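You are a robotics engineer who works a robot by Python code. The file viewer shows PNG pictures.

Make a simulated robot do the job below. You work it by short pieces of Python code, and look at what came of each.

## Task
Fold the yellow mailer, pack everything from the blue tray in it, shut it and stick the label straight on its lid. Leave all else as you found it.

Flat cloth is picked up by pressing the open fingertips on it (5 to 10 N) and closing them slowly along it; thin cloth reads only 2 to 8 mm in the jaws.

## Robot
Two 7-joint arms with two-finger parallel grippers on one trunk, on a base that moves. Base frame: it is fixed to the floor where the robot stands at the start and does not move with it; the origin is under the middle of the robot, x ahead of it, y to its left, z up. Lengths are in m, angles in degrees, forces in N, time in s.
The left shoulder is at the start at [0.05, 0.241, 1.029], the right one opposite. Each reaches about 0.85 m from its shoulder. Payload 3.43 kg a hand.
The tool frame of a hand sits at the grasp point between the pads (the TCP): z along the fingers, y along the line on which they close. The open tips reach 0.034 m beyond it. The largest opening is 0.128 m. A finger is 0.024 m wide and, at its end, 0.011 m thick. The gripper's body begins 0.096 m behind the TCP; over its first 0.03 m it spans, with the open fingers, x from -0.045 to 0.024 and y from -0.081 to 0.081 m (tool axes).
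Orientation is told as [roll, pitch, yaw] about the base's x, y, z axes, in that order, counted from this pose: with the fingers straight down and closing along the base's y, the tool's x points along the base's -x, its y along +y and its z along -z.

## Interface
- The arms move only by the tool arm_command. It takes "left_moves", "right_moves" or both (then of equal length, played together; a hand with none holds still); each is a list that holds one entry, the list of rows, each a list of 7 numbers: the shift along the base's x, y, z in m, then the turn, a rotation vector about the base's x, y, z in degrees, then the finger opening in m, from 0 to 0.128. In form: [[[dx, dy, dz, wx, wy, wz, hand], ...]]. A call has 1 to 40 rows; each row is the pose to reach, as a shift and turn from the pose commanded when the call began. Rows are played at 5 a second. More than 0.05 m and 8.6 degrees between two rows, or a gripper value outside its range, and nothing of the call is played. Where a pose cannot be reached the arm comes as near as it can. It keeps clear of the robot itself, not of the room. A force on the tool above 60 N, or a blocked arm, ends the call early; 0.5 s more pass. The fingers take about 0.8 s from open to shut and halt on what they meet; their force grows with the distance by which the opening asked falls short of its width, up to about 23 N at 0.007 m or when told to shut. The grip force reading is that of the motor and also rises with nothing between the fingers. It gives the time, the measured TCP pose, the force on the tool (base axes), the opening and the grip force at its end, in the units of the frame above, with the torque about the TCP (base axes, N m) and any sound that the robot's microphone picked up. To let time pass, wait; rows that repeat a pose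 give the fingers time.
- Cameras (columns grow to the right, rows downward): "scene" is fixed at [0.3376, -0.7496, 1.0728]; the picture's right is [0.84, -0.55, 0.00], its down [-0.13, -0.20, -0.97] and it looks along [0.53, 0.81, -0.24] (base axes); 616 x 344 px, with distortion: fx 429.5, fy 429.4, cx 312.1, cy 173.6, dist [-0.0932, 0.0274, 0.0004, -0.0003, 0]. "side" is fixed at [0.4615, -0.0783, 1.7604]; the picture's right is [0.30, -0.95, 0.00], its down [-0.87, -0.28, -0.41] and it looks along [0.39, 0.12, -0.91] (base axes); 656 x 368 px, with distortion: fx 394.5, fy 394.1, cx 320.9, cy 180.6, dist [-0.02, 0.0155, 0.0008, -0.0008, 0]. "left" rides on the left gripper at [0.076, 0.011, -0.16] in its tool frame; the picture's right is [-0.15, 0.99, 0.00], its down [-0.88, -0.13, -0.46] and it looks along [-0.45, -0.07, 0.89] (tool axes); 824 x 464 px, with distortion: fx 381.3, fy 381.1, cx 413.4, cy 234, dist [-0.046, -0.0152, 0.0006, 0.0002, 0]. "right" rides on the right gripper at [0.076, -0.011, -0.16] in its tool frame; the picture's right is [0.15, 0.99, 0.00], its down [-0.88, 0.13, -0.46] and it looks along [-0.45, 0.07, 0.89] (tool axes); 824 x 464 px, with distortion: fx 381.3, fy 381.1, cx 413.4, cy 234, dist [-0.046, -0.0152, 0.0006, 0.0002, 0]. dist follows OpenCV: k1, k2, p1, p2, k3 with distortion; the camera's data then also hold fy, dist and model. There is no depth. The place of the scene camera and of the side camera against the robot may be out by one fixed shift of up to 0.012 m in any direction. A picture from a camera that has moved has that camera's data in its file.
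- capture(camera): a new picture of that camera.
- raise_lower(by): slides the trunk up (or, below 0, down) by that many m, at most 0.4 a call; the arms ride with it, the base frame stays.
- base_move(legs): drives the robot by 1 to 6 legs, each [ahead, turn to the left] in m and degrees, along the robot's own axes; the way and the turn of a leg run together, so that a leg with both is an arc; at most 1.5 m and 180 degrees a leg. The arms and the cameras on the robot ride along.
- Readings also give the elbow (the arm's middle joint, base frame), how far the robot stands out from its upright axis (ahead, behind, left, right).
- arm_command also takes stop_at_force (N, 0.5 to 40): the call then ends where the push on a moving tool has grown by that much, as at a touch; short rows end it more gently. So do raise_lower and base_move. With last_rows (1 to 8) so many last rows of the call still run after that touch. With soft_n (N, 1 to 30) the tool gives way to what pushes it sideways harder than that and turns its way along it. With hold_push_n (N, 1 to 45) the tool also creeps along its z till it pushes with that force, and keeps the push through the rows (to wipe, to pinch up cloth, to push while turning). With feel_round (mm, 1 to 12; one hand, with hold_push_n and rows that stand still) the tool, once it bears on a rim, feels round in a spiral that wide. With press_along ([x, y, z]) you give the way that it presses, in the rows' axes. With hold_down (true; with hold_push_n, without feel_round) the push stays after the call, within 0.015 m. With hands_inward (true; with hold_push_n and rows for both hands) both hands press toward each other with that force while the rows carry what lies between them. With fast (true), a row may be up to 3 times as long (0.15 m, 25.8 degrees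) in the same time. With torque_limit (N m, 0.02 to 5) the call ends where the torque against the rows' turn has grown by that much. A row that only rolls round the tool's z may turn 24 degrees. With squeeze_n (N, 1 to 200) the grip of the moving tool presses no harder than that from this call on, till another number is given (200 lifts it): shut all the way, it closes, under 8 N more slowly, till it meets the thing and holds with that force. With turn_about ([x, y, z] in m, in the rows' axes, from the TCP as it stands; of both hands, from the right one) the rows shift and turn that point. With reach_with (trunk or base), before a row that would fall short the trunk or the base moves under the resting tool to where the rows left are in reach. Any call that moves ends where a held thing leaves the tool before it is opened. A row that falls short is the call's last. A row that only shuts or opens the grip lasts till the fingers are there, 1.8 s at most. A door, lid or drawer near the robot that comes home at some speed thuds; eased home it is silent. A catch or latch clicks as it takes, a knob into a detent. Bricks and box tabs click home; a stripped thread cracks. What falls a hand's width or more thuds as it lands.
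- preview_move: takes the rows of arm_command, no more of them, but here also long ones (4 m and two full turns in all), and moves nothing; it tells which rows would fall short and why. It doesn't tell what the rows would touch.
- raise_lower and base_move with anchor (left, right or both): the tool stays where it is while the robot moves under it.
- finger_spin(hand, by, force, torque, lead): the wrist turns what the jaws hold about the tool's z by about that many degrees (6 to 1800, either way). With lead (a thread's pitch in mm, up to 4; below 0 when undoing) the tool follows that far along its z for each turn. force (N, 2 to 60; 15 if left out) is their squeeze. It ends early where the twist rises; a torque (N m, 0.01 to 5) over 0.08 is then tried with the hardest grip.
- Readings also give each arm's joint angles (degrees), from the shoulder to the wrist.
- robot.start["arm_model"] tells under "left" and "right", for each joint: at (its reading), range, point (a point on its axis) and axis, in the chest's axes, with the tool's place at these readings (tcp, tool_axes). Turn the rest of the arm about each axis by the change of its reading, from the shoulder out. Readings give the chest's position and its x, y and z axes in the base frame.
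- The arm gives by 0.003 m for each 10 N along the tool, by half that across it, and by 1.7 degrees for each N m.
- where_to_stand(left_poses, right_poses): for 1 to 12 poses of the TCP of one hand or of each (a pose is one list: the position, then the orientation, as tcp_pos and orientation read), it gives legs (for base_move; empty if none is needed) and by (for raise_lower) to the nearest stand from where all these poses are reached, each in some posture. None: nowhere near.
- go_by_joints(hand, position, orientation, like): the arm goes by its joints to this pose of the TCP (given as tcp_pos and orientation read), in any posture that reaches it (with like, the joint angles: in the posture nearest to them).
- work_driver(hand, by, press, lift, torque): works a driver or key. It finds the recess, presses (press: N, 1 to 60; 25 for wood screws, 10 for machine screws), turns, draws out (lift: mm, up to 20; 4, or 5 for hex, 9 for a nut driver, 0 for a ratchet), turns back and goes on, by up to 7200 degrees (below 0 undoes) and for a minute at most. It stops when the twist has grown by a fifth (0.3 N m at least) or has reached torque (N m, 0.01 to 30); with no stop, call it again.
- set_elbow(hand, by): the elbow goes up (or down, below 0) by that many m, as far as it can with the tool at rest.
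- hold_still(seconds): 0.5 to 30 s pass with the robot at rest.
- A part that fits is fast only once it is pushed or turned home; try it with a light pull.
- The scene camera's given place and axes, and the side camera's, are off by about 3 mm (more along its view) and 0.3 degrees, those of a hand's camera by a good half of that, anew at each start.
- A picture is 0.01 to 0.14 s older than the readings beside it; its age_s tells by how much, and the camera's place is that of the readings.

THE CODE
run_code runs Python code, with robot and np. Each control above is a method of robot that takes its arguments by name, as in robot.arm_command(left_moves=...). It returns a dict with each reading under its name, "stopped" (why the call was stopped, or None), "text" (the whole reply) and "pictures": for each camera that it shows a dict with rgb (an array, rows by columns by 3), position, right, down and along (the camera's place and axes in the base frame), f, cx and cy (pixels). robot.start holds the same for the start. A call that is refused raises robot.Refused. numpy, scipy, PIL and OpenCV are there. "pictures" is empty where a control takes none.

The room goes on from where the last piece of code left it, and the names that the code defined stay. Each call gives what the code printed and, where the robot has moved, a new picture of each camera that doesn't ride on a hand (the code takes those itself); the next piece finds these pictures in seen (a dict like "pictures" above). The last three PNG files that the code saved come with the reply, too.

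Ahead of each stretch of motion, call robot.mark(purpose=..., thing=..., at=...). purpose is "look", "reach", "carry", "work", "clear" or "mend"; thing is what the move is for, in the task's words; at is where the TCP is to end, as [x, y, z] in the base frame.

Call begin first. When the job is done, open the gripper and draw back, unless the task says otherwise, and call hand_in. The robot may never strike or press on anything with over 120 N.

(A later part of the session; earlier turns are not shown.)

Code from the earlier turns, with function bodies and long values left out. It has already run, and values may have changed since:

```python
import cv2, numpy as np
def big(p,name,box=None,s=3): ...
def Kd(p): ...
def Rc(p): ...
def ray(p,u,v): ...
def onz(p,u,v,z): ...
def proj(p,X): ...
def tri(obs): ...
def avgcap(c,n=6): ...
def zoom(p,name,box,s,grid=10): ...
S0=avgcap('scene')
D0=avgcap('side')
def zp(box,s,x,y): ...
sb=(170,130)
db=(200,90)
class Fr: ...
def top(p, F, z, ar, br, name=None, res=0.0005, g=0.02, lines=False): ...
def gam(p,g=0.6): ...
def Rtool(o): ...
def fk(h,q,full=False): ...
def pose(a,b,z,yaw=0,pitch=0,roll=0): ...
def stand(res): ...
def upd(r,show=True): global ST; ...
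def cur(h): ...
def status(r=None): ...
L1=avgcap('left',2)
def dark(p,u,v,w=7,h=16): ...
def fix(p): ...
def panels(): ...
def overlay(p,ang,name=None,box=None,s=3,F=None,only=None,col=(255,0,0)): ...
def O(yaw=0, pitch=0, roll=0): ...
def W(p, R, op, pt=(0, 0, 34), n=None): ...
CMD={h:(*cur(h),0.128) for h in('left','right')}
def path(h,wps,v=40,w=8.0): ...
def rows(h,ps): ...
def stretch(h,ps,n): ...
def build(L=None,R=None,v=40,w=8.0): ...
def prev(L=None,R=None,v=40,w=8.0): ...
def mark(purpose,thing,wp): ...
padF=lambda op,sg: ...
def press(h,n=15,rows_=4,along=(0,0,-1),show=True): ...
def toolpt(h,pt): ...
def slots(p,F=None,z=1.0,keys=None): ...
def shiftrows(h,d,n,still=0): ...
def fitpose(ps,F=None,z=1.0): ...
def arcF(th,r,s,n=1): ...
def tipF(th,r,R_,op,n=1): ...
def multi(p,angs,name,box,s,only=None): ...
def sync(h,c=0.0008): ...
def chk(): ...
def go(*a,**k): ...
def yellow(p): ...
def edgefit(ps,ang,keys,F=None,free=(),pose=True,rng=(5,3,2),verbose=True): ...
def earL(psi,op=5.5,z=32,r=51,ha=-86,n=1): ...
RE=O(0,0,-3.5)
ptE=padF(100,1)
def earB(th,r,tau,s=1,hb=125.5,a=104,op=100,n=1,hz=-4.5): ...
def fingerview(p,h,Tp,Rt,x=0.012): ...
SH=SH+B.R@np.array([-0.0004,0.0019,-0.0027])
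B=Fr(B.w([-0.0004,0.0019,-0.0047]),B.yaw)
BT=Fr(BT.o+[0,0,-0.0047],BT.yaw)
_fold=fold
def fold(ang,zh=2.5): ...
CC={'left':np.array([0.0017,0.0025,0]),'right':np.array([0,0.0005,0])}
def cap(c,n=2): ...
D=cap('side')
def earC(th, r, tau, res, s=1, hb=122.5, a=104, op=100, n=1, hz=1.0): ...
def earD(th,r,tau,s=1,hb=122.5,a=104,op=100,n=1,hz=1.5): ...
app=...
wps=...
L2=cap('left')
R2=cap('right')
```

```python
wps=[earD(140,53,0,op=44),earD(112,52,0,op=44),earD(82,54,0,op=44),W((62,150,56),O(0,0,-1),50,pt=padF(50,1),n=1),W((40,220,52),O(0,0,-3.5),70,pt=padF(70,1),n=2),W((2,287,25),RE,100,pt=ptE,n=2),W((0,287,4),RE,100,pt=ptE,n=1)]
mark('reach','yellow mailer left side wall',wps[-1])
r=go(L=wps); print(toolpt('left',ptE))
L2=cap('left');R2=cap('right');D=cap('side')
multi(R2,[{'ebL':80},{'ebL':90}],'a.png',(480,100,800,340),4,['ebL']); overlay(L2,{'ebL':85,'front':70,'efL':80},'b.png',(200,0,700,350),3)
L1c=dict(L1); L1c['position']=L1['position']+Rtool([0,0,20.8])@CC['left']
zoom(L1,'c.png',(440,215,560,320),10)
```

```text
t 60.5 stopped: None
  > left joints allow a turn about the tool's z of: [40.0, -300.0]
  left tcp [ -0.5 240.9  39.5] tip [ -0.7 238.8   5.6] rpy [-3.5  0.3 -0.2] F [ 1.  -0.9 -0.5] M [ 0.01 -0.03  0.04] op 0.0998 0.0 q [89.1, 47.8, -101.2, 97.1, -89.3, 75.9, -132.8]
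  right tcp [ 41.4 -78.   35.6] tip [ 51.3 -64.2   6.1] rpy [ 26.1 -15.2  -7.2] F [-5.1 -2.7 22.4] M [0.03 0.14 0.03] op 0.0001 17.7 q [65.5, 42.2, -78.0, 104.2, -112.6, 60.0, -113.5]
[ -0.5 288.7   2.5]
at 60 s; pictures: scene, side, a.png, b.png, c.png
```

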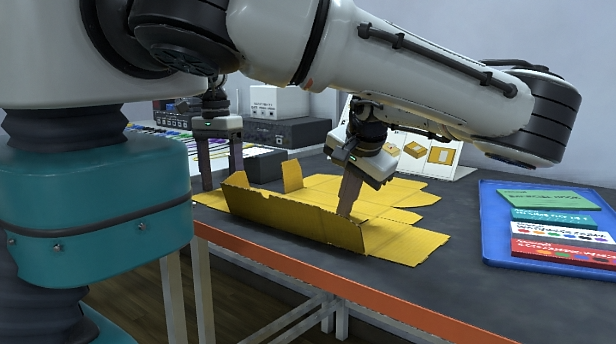

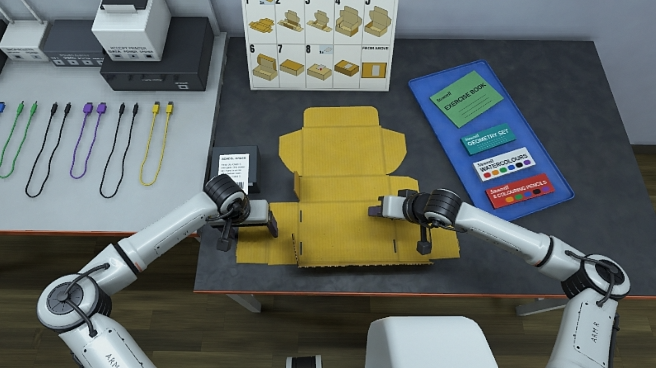

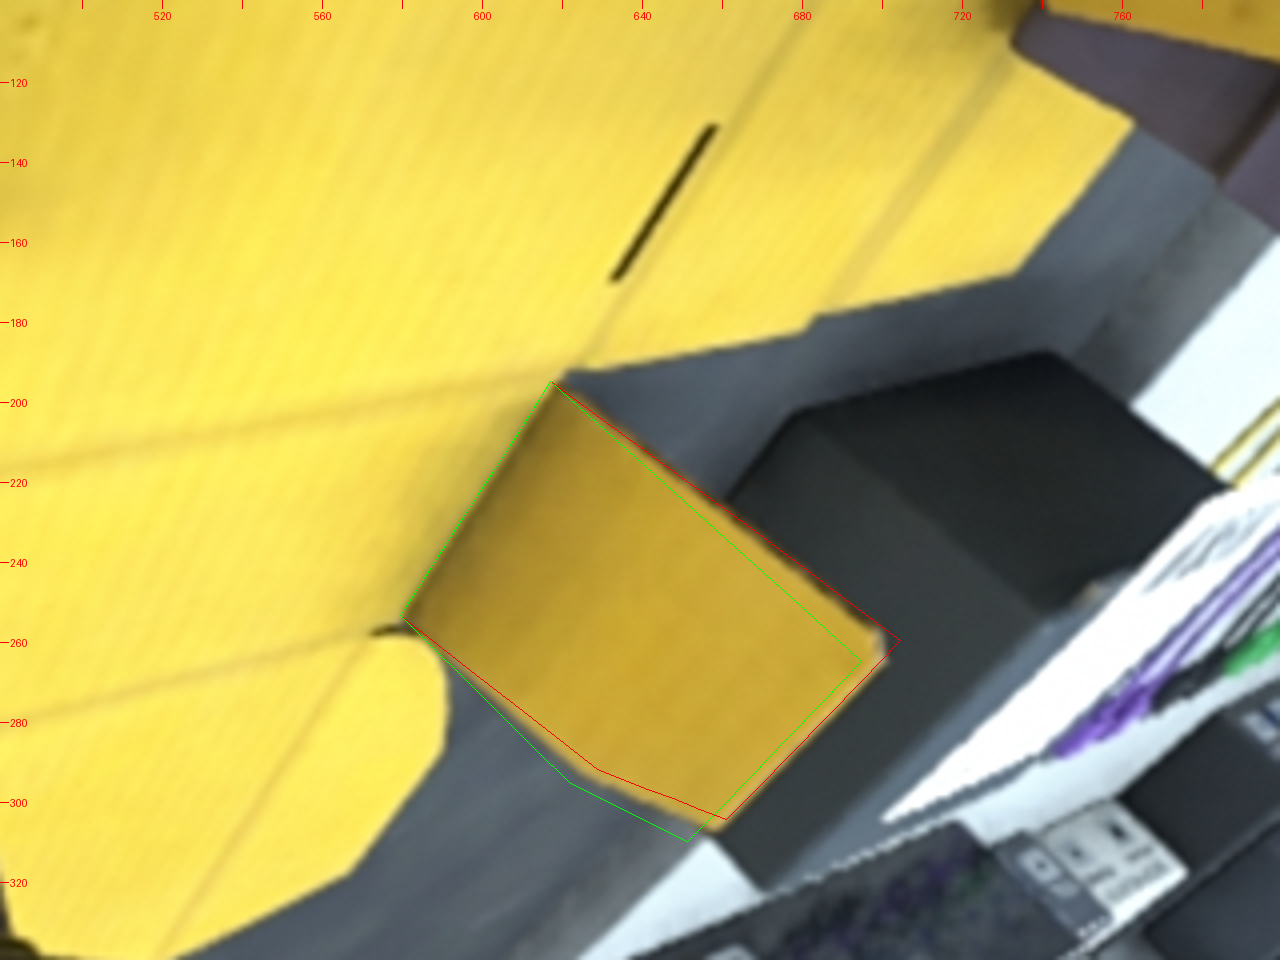

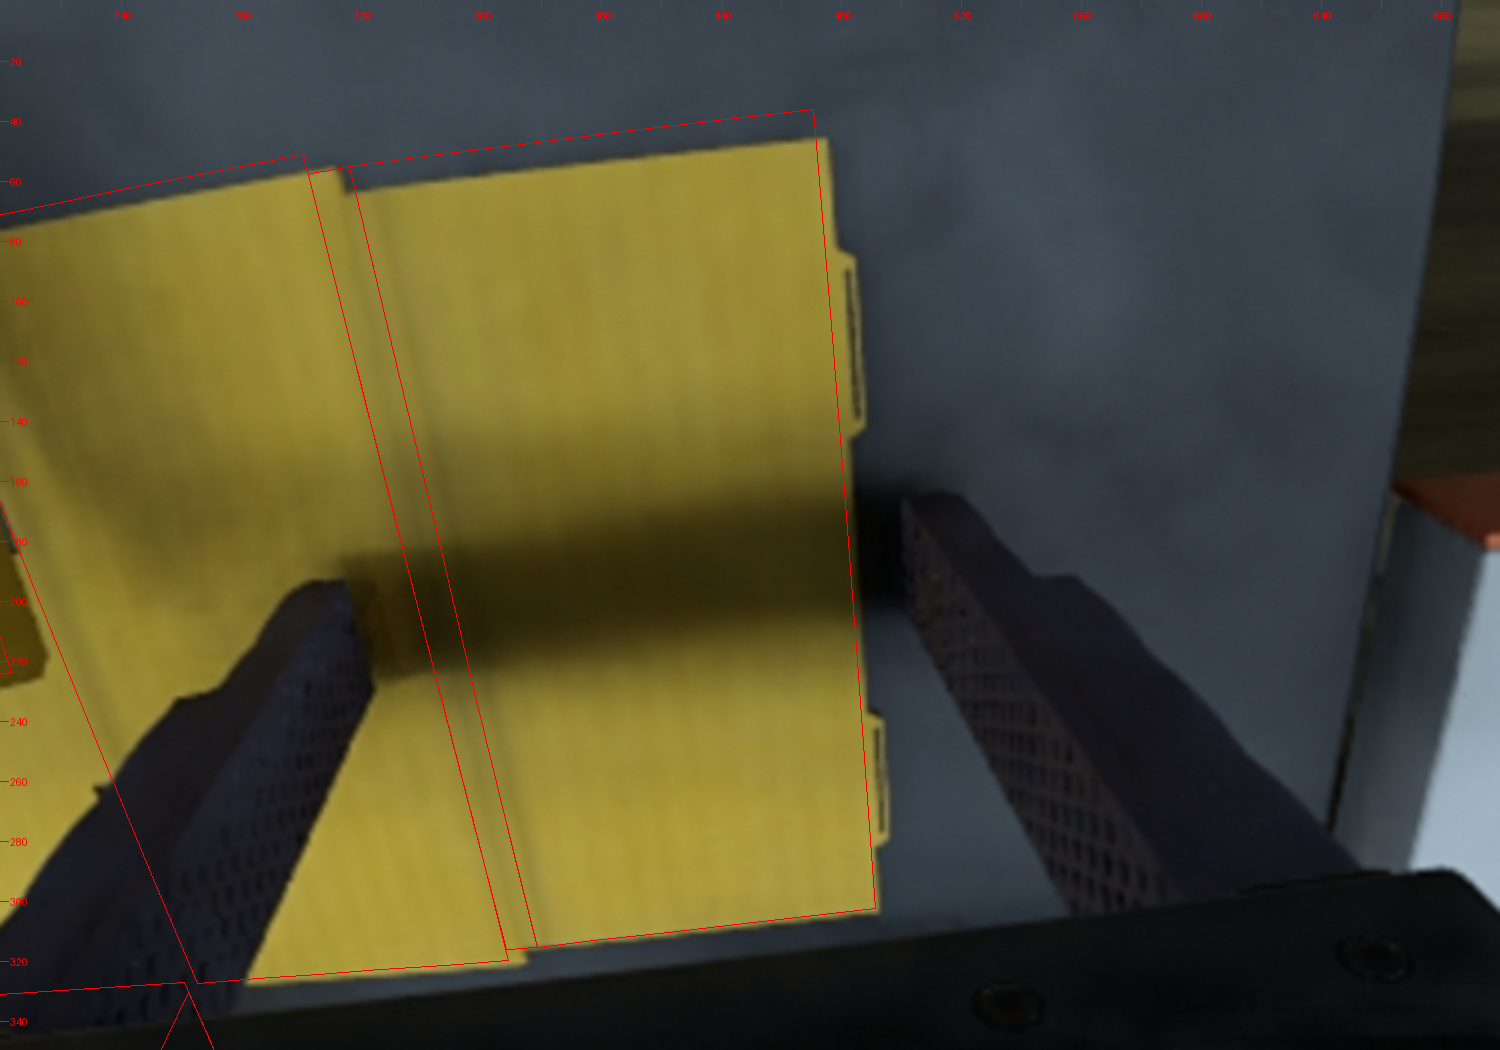

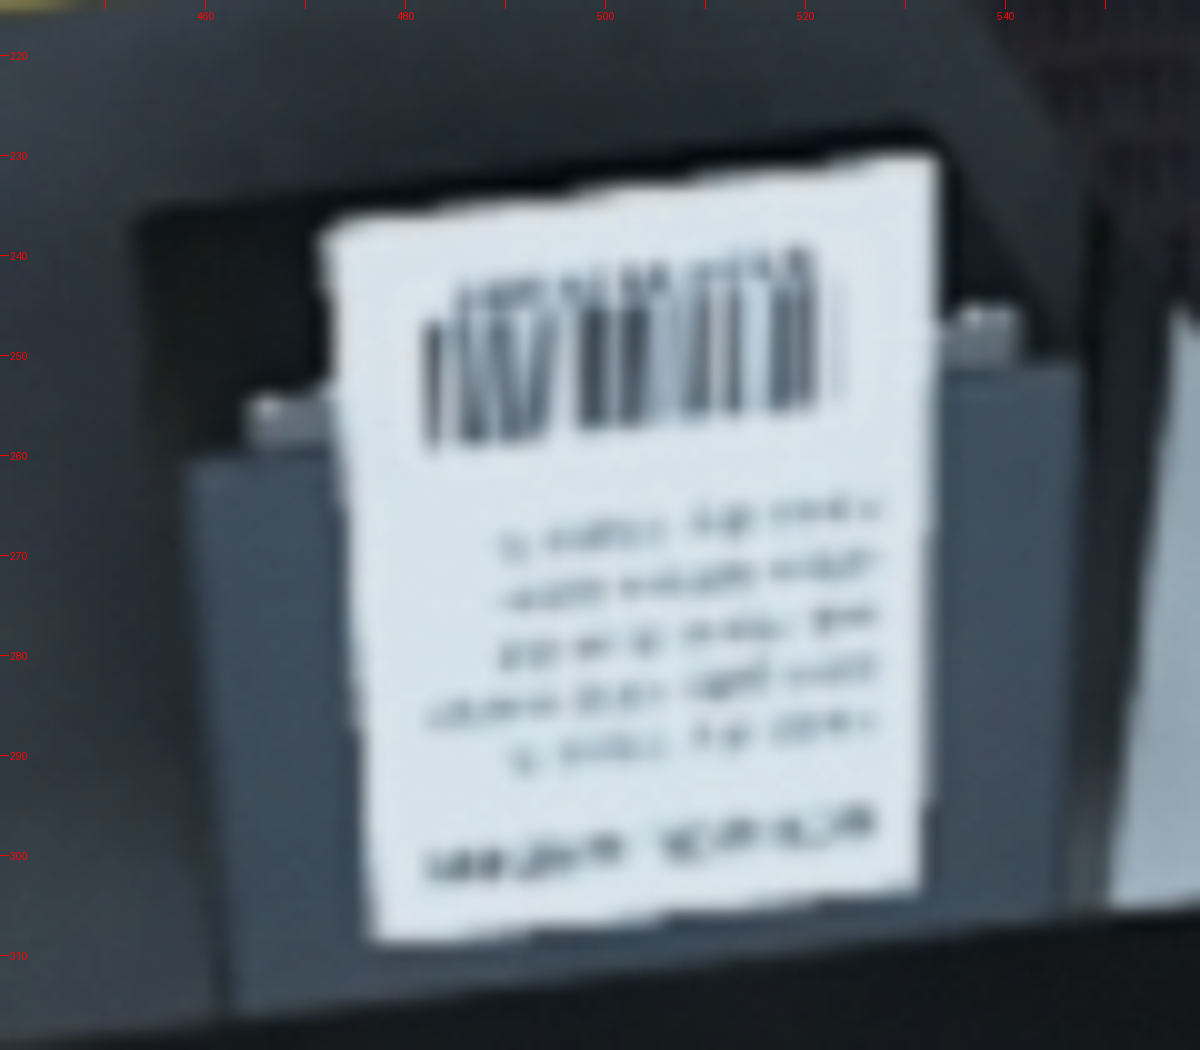

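```python
D0f=fix(D0);S0f=fix(S0)
lab={'FR':((471.5,237.2),(239,524),(385,139)),'FL':((533.2,229.8),(85,528),(277,121)),'RR':((476.3,308.6),(246,319),(522,100)),'RL':((531.5,303.3),(100,322),None)}
LAB={}
for k,(l,d_,s_) in lab.items():
    ob=[(L1c,*l),(D0f,*zp(db,5,*d_))]+([(S0f,*zp(sb,5,*s_))] if s_ else [])
    X,e=tri(ob); LAB[k]=X; print(k,(B.l(X)*1000).round(1),np.round(e,4),(B.l(onz(L1c,*l,B.o[2]+0.078))*1000).round(1),(B.l(onz(D0f,*zp(db,5,*d_),B.o[2]+0.078))*1000).round(1))
edgefit([L2],{},['inL','outL'])
```

```text
FR [ 78.6 246.   76.5] [0.0012 0.0028 0.0035] [ 76.4 245.6  78. ] [ 76.4 248.   78. ]
FL [ 77.3 323.   76.6] [0.0015 0.0018 0.0023] [ 74.9 322.1  78. ] [ 76.3 324.4  78. ]
RR [188.2 248.6  80.3] [0.0023 0.0024 0.0015] [188.5 246.9  78. ] [192.  250.2  78. ]
RL [199.3 328.2  64.9] [0.0015 0.0015] [188.6 322.8  78. ] [192.3 326.1  78. ]
edgefit [ 0.7  1.5 -0.2] n [25] med 0.23 | in BT [-1.5  3.9  0. ] -1.49
at 60 s; pictures: none, as the robot has not moved
```

```python
mark('work','yellow mailer',cur('right')[0]+B.R@np.array([-0.012,-0.009,0]))
r=upd(robot.arm_command(right_moves=shiftrows('right',(-21,-15,0),3),hold_push_n=14,press_along=[0,0,-1],hold_down=True),False)
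r=upd(robot.arm_command(right_moves=shiftrows('right',(3,2,0),2,1),hold_push_n=22,press_along=[0,0,-1],hold_down=True)); sync('right')
L2=cap('left');D=cap('side')
F=Fr(B.w([-0.011,-0.008,0]),B.yaw)
F,_=edgefit([D],{},['tuck','duR','ebR','inR','inL','outL','outR','duL'],F)
edgefit([L2],{},['inL','outL'],F)
B=F
print((B.l(LAB['FR'])*1000).round(1),(B.l(LAB['FL'])*1000).round(1)); print(toolpt('left',ptE))
```

```text
t 62.3 stopped: None
  > right joints allow a turn about the tool's z of: [330.0, -60.0]
  left tcp [ -1.4 241.7  39. ] tip [ -1.6 239.6   5.1] rpy [-3.6  0.3 -0.2] F [-0.7  0.5  0.8] M [-0.01  0.03 -0.01] op 0.0998 0.0 q [89.1, 47.8, -101.3, 97.2, -89.3, 75.9, -132.7]
  right tcp [ 23.8 -91.1  34.7] tip [ 33.8 -77.1   5.4] rpy [ 26.5 -15.6  -7.4] F [-4.  -4.6 23.7] M [-0.02  0.16 -0.03] op 0.0001 18.0 q [64.3, 46.0, -77.9, 109.2, -113.8, 59.5, -111.9]
edgefit [-2.2  0.  -0.6] n [170] med 0.42 | in BT [-15.7  -5.2   0. ] -1.94
edgefit [-0.2  1.3 -0.3] n [23] med 0.09 | in BT [-15.8  -3.9   0. ] -2.22
[ 89.  254.9  76.5] [ 86.9 331.9  76.6]
[  8.6 297.6   1.9]
at 62 s; pictures: scene, side
```

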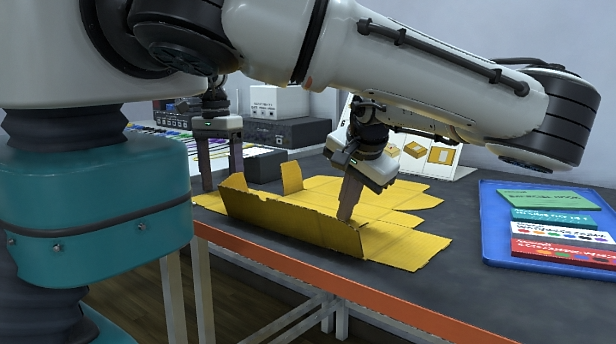

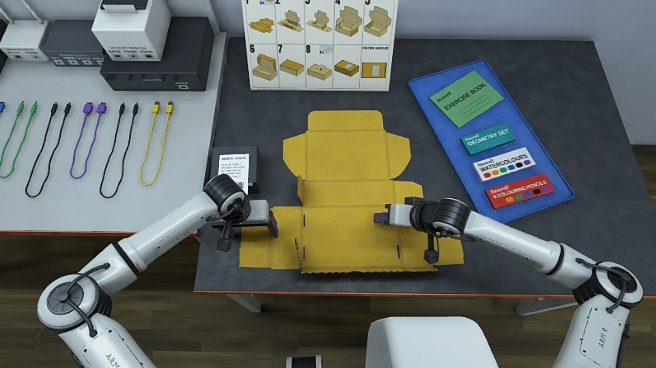

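```python
mark('reach','yellow mailer left side wall',W((0,282,0),RE,100,pt=ptE))
r=go(L=[W((0,287,3),RE,100,pt=ptE,n=1),W((0,286.5,-6),RE,100,pt=ptE,n=5)],stop_at_force=2.0,show=False)
P1=toolpt('left',ptE); print(r['stopped'],P1)
z0=P1[2]-1.2
r=go(L=[W((0,b,z0),RE,100,pt=ptE,n=1) for b in(282,276,276,276)]); print(toolpt('left',ptE))
```

```text
stopped in row 4 (left hand): the force on the tool changed by as much as was asked; the commanded pose now lies on the row's line, as far along as the tool got [-1.000e-01  2.866e+02 -8.000e-01]
t 64.8 stopped: None
  > left joints allow a turn about the tool's z of: [40.0, -300.0]
  left tcp [ -0.8 233.2  36.1] tip [ -0.9 231.4   2.1] rpy [-3.   0.1 -0.1] F [ 0.   4.2 -0.2] M [ 0.16 -0.05 -0.03] op 0.1011 1.5 q [88.7, 46.5, -101.4, 99.9, -90.9, 75.8, -128.8]
  right tcp [ 38.1 -82.6  34.8] tip [ 47.9 -68.7   5.4] rpy [ 26.  -15.5  -6.4] F [-3.6 -4.1 23.9] M [-0.02  0.14  0.01] op 0.0001 18.4 q [64.5, 45.9, -77.9, 109.0, -113.5, 59.9, -112.2]
[ -0.8 281.4  -0.5]
at 65 s; pictures: scene, side
```

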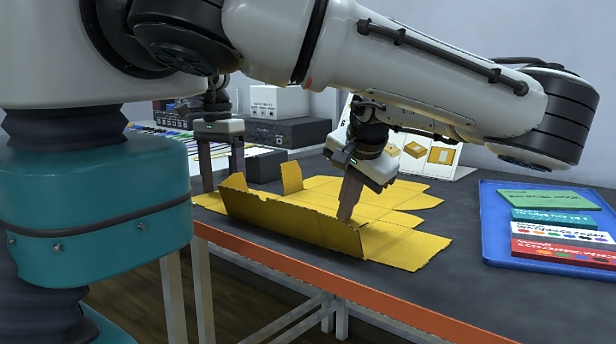

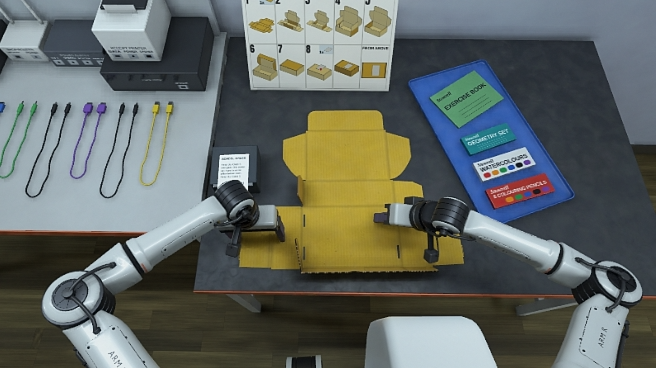

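```python
def sideB(th,r,tau,s=1,hb=126,a=0,op=100,n=1,hz=-1,res=0):
    t=np.radians(th); return W((a,s*(hb+r*np.cos(t)),hz+r*np.sin(t)),O(0,0,-s*tau),op,pt=(0,s*op/2,34-res),n=n)
wps=[sideB(*x) for x in[(-0.3,147.5,3.5),(2,147,3.5),(6,146,4),(12,144.5,5),(19,143,6),(27,142,8),(36,141.5,10),(45,141.5,12)]]
mark('work','yellow mailer left side wall',wps[-1])
r=go(L=wps); print(toolpt('left',ptE))
L2=cap('left');R2=cap('right');S=cap('scene')
zoom(R2,'a.png',(560,0,824,300),4); zoom(L2,'b.png',(200,0,700,350),3);zoom(S,'c.png',(170,110,330,240),8)
```

```text
t 66.8 stopped: None
  > left joints allow a turn about the tool's z of: [40.0, -320.0]
  left tcp [ -0.2 185.9 141.3] tip [ -0.4 179.  108. ] rpy [-11.7   0.3  -0.1] F [0.4 0.3 0.2] M [-0.01 -0.01  0.04] op 0.1002 0.1 q [95.4, 46.3, -91.9, 101.1, -78.4, 82.1, -127.9]
  right tcp [ 38.1 -82.6  34.8] tip [ 47.8 -68.6   5.3] rpy [ 26.  -15.4  -6.4] F [-3.6 -4.1 21.9] M [0.   0.16 0.03] op 0.0001 18.1 q [64.5, 45.9, -77.9, 109.0, -113.4, 59.9, -112.2]
[ -0.4 227.9  97.9]
at 67 s; pictures: scene, side, a.png, b.png, c.png
```

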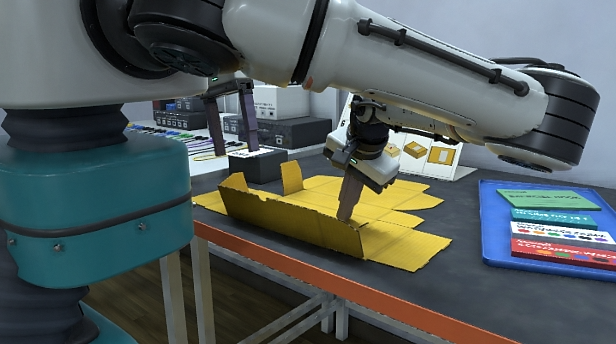

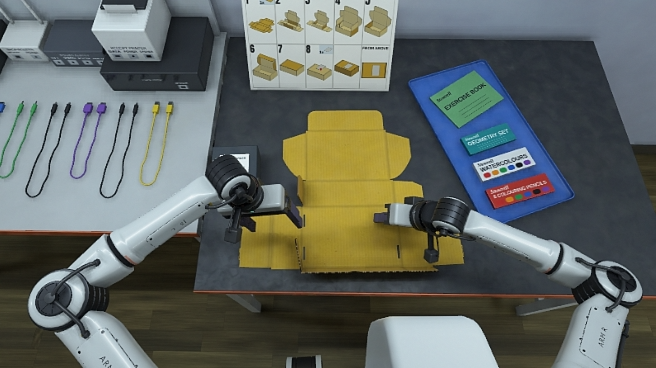

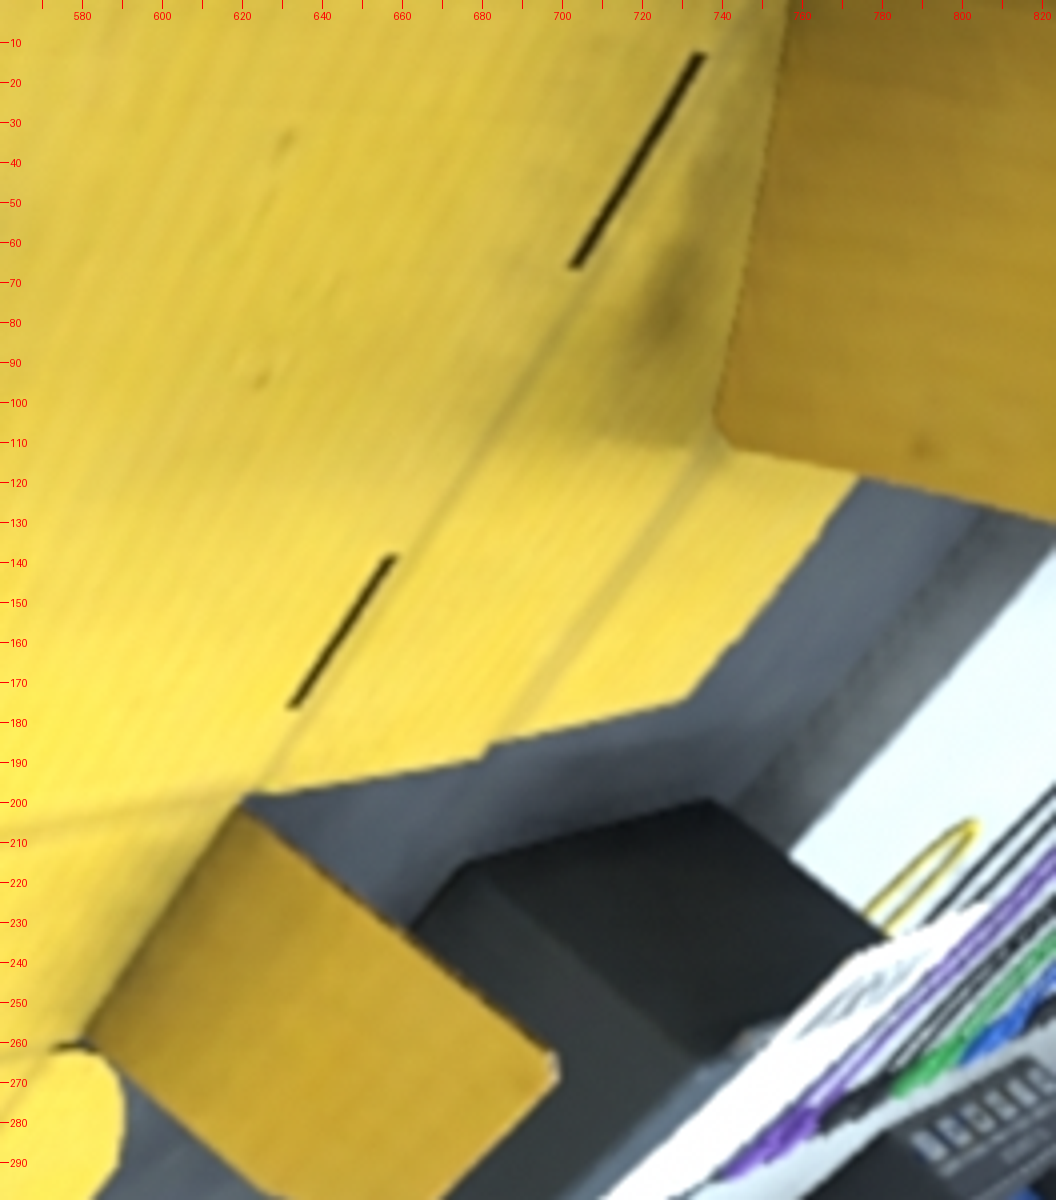

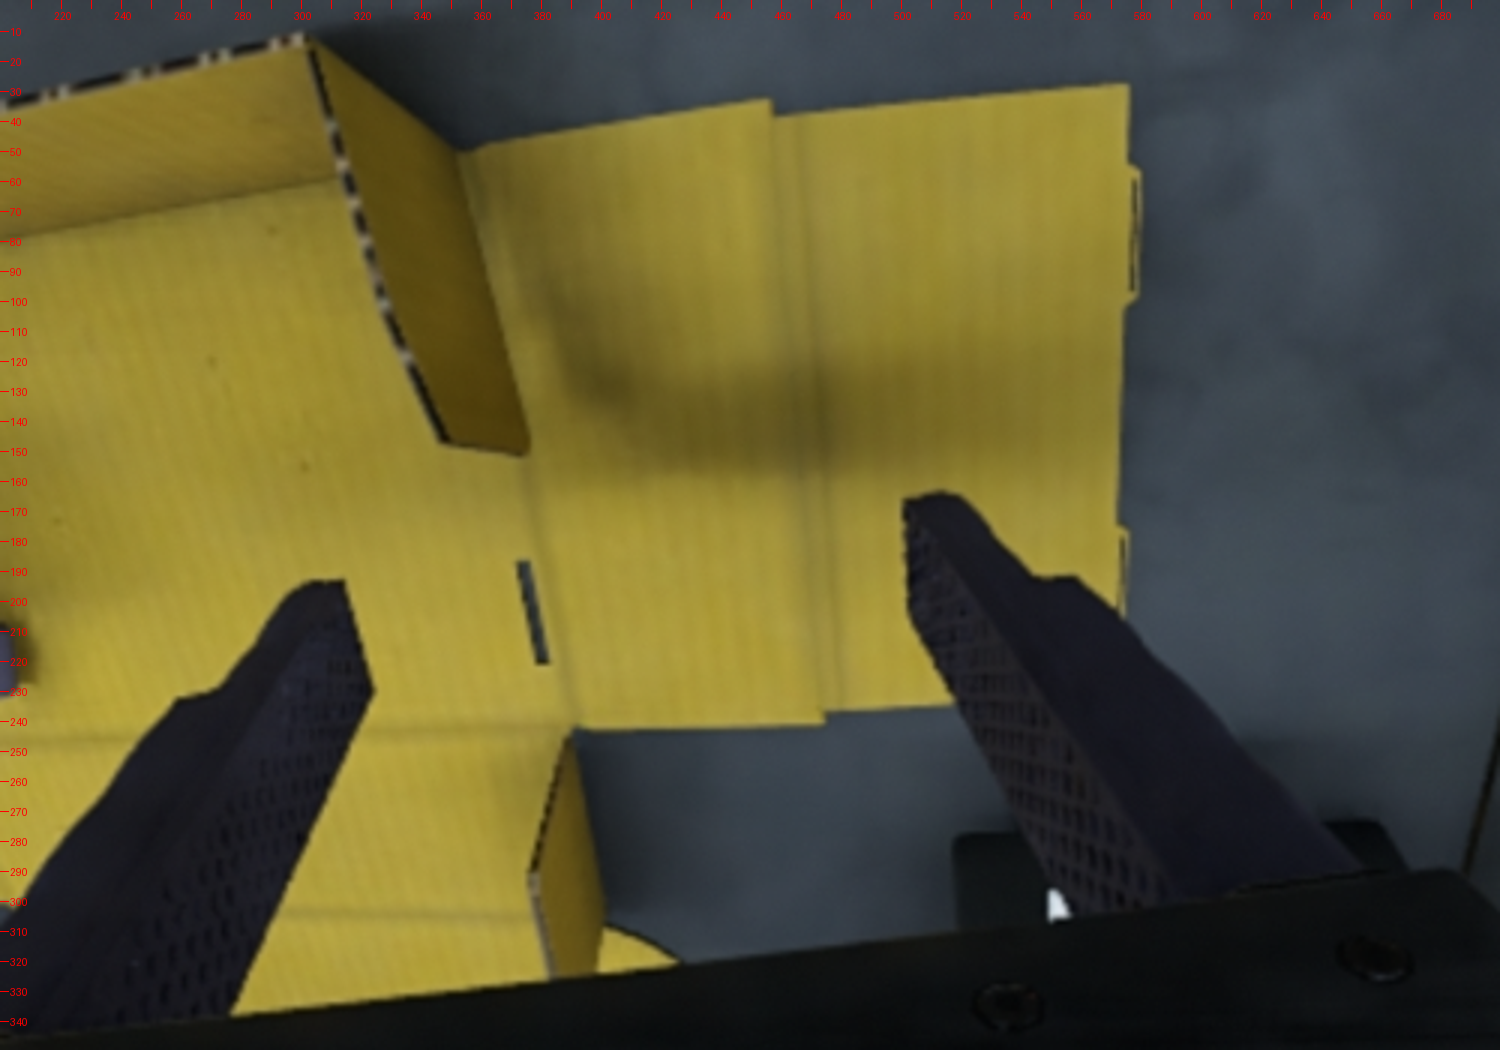

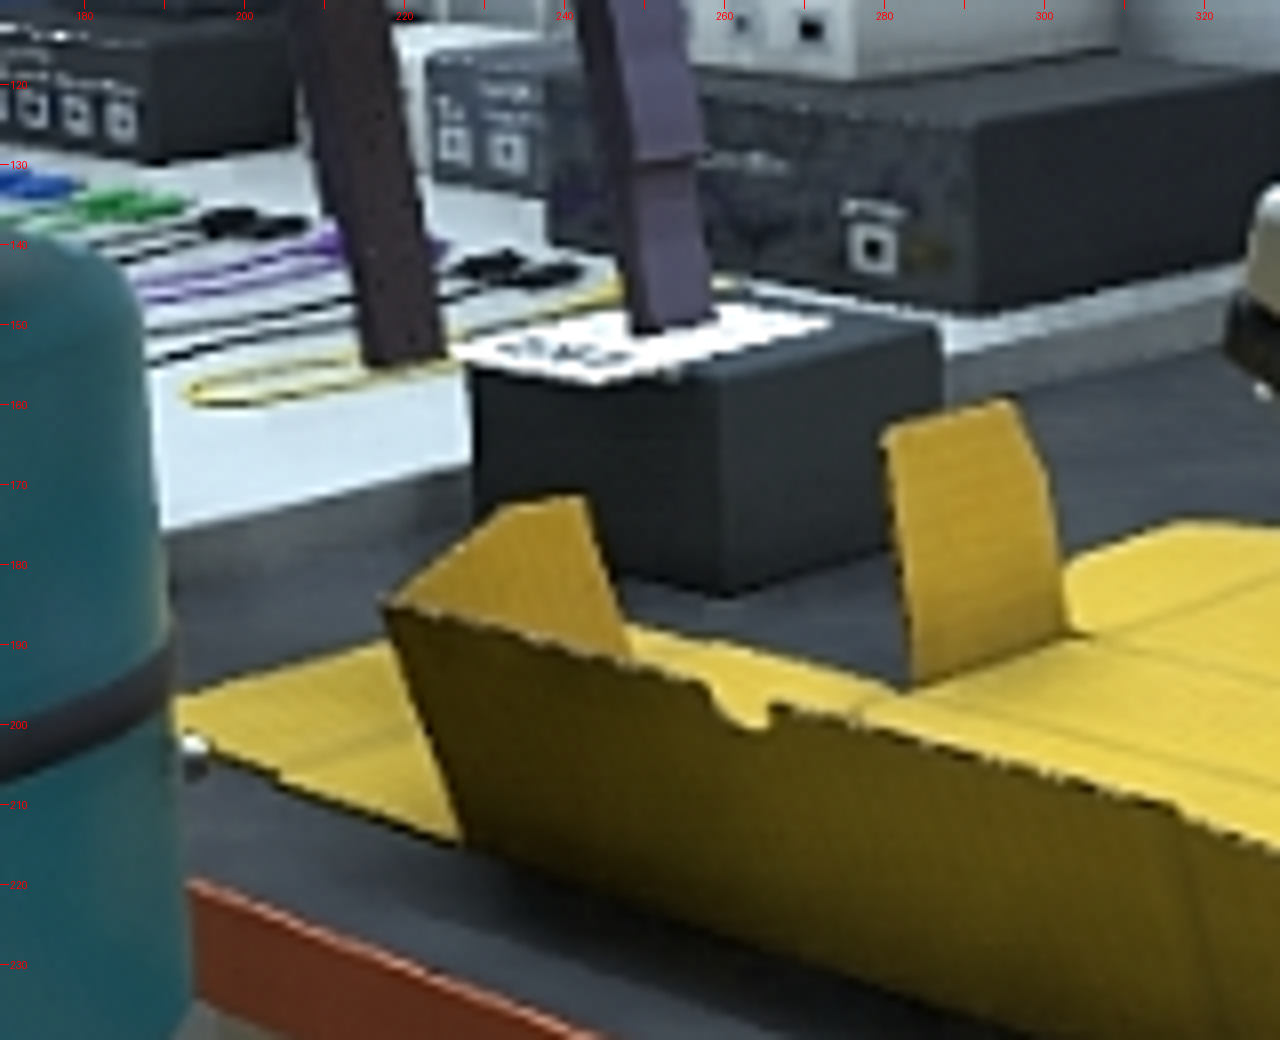

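```python
sync('right')
pR=toolpt('right',(0,0,34)); Rnow=B.R.T@CMD['right'][1]
Rh=O(0,-18,33)
wr=[W(pR+[0,0,24],Rnow,0,n=2),W((35,18,30),Rh,0,n=3),W((35,18,17),Rh,0,n=1)]
wl=[W((60,150,108),O(0,0,-5),60,n=2),W((123,127,100),O(0),34,n=2),W((123,126,37),O(0),30,n=2)]
prev(L=wl,R=wr)
def crank(th,lean,u=42,w=56,b=122.5,up=19,op=0,n=1):
    t=np.radians(th); return W((81.5+u*np.cos(t)-w*np.sin(t),b,1.5+u*np.sin(t)+w*np.cos(t)),O(0,lean,0),op,pt=(0,0,34-up),n=n)
cr=[crank(t,l) for t,l in[(0,0),(8,-8),(16,-16),(24,-23),(32,-27),(42,-27),(52,-26),(62,-24),(72,-22),(82,-20),(90,-18)]]
prev(L=wl+cr,R=wr+[dict(wr[-1],n=len(cr))])
```

```text
6 rows: every row is in reach
17 rows: every row is in reach
at 67 s; pictures: scene, side
```

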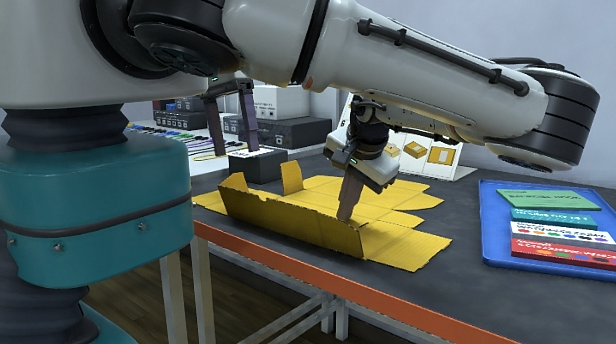

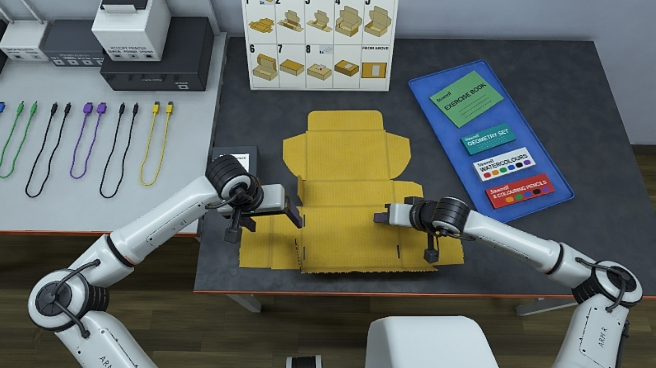

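```python
mark('reach','yellow mailer left back ear',wl[-1])
r=go(L=wl,R=wr,show=False)
mark('work','yellow mailer',W((35,18,7),Rh,0))
r=press('right',25,6)
L2=cap('left');R2=cap('right');D=cap('side')
B,_=edgefit([D],{},['tuck','duR','ebR','inR','inL','outL','outR','duL'])
overlay(L2,{'ebL':84,'front':70,'efL':80},'b.png',(200,0,700,350),3)
overlay(R2,{'ebL':84,'front':70,'efL':80},'a.png',(0,0,824,400),2)
```

```text
resync right [-4.6 -6.6  6.7] 0.77
t 71.2 stopped: None
  > right joints allow a turn about the tool's z of: [300.0, -150.0]
  left tcp [122.4 126.9  71.4] tip [122.4 127.   37.4] rpy [ 0.2  0.1 -0.1] F [ 0.6 -0.2  0.3] M [0.03 0.03 0.04] op 0.0302 0.0 q [90.3, 14.0, -98.6, 58.2, -85.2, 83.2, -138.4]
  right tcp [21.6 -5.7 33.9] tip [32.3 12.   6.9] rpy [ 34.6 -15.1 -10.3] F [-5.4 -6.5 24.1] M [0.01 0.18 0.05] op 0.0001 18.2 q [60.6, 38.2, -77.7, 110.1, -122.4, 55.3, -100.5]
edgefit [-0.8 -1.2 -0.1] n [165] med 0.24 | in BT [-16.5  -6.4   0. ] -2.04
at 71 s; pictures: scene, side, b.png, a.png
```

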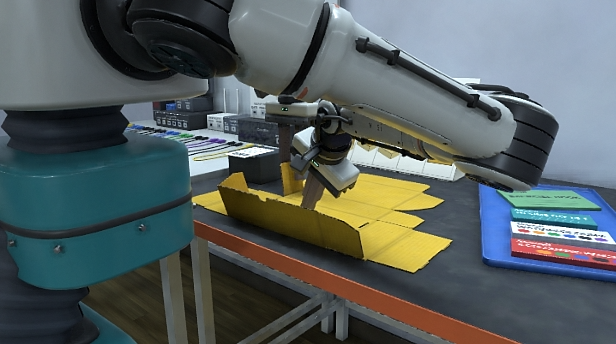

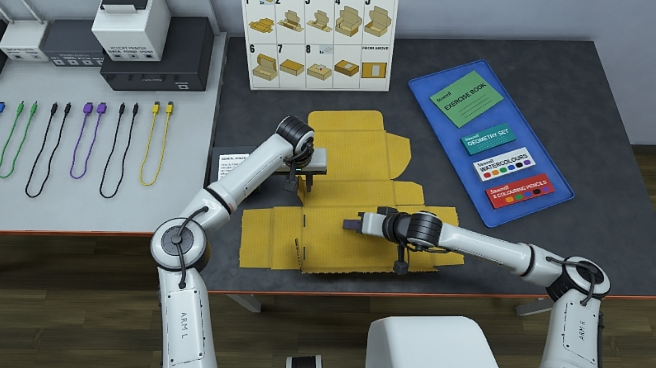

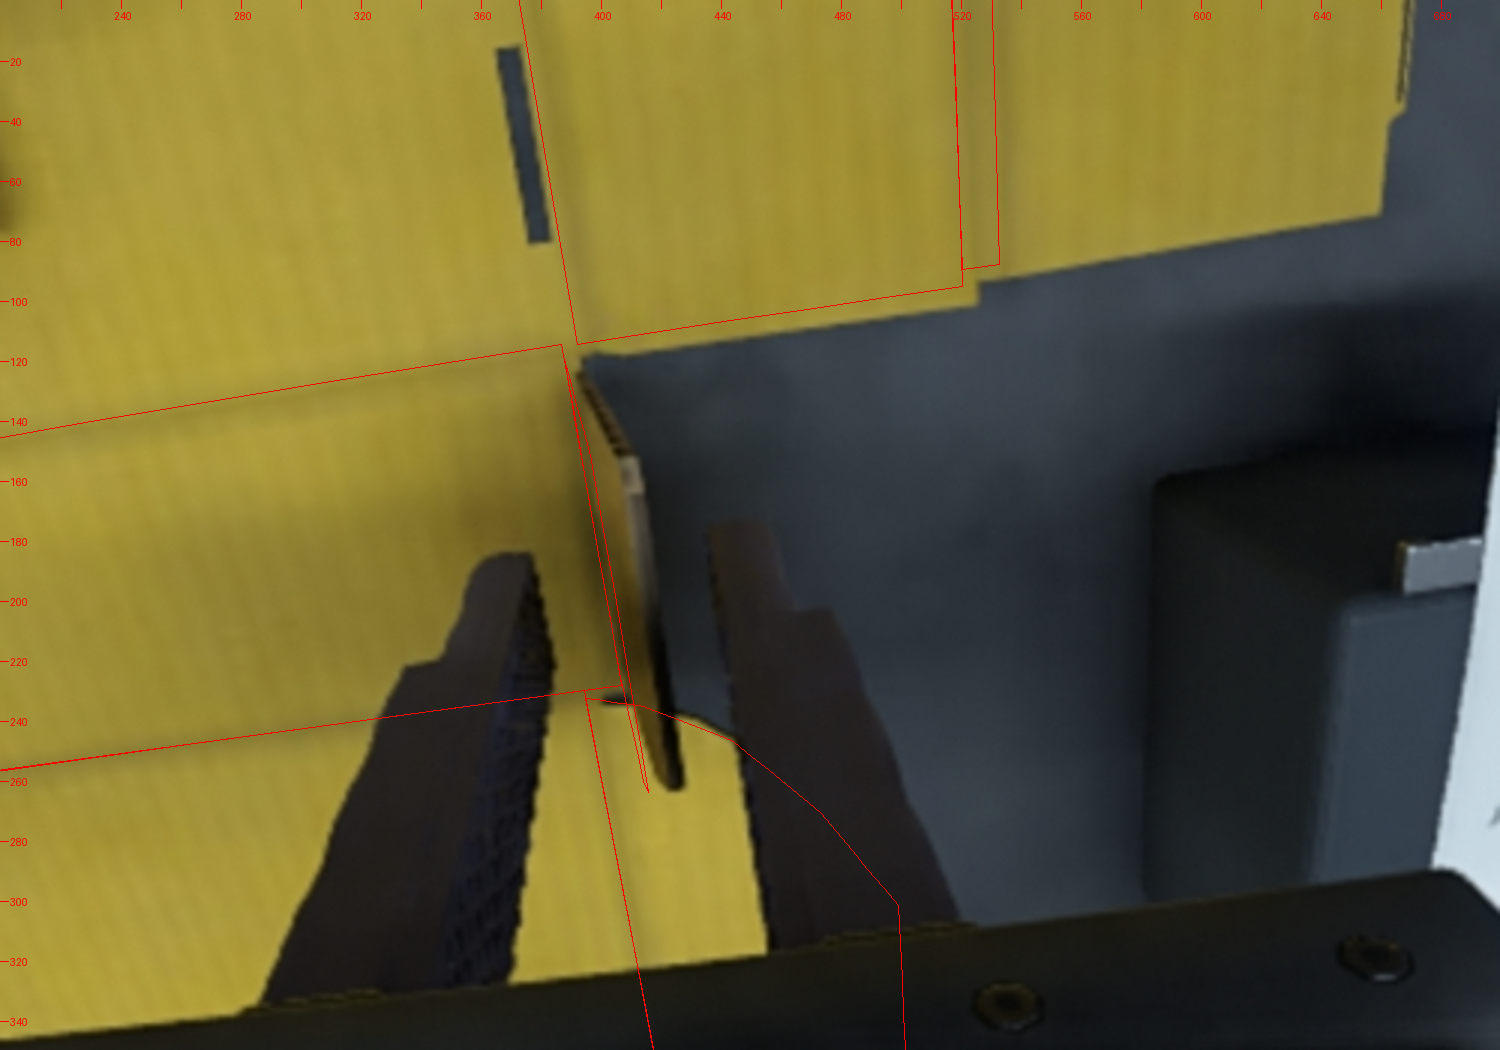

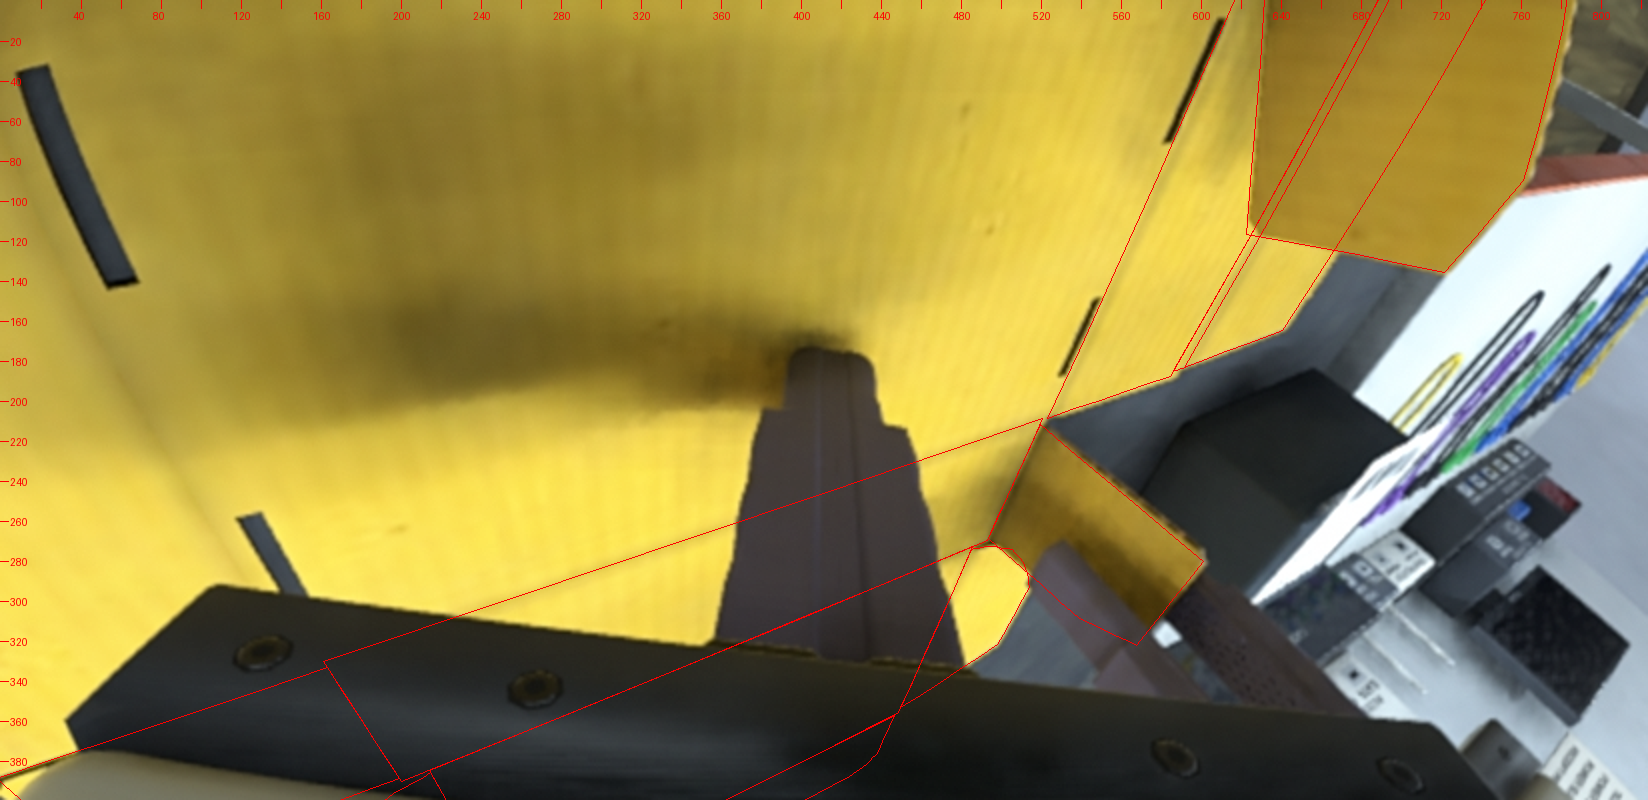

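```python
B=Fr(B.w([0.0015,0.0015,0]),B.yaw)
mark('reach','yellow mailer left back ear',crank(0,0))
r=go(L=[crank(0,0,op=12,b=124),crank(0,0,b=123),crank(0,0,b=123)],squeeze_n=13)
cr=[crank(t,l,b=123) for t,l in[(6,-6),(13,-13),(21,-21),(29,-27),(38,-29)]]
mark('work','yellow mailer back wall',cr[-1])
r=go(L=cr+[cr[-1]])
S=cap('scene');R2=cap('right');L2=cap('left')
multi(S,[{'back':25,'ebL':90},{'back':35,'ebL':90}],'a.png',(230,80,470,280),5,['back','lid','tuck','duR','ebR','ebL'])
zoom(R2,'b.png',(400,100,700,350),4)
```

```text
t 72.3 stopped: None
  > left joints allow a turn about the tool's z of: [30.0, -310.0]
  left tcp [122.4 123.4  73.6] tip [122.3 123.4  39.6] rpy [ 0.   0.1 -0.1] F [ 0.1  0.4 -0.4] M [ 0.03 -0.01  0.01] op 0.0122 0.0 q [90.5, 13.4, -98.3, 57.4, -85.0, 83.5, -138.7]
  right tcp [21.2 -5.9 33.9] tip [31.6 11.9  6.9] rpy [ 34.7 -14.9 -10. ] F [-4.  -7.1 25.8] M [0.01 0.2  0.02] op 0.0001 17.6 q [60.7, 38.2, -77.6, 109.9, -121.8, 55.1, -101.0]
t 74.1 stopped: None
  > left joints allow a turn about the tool's z of: [80.0, -310.0]
  left tcp [ 76.6 125.5  84.1] tip [ 93.5 125.7  54.6] rpy [ -0.1 -29.7   1. ] F [ 9.   3.  -4.5] M [ 0.12 -0.4   0.3 ] op 0.0022 13.9 q [96.0, 30.7, -107.2, 106.1, -119.4, 68.5, -97.1]
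  right tcp [21.1 -5.4 33.6] tip [31.6 12.5  6.6] rpy [ 34.8 -15.   -9.9] F [-3.  -4.8 24.9] M [0.09 0.12 0.05] op 0.0001 18.4 q [60.5, 38.2, -77.7, 109.9, -122.0, 54.9, -101.1]
at 74 s; pictures: scene, side, a.png, b.png
```

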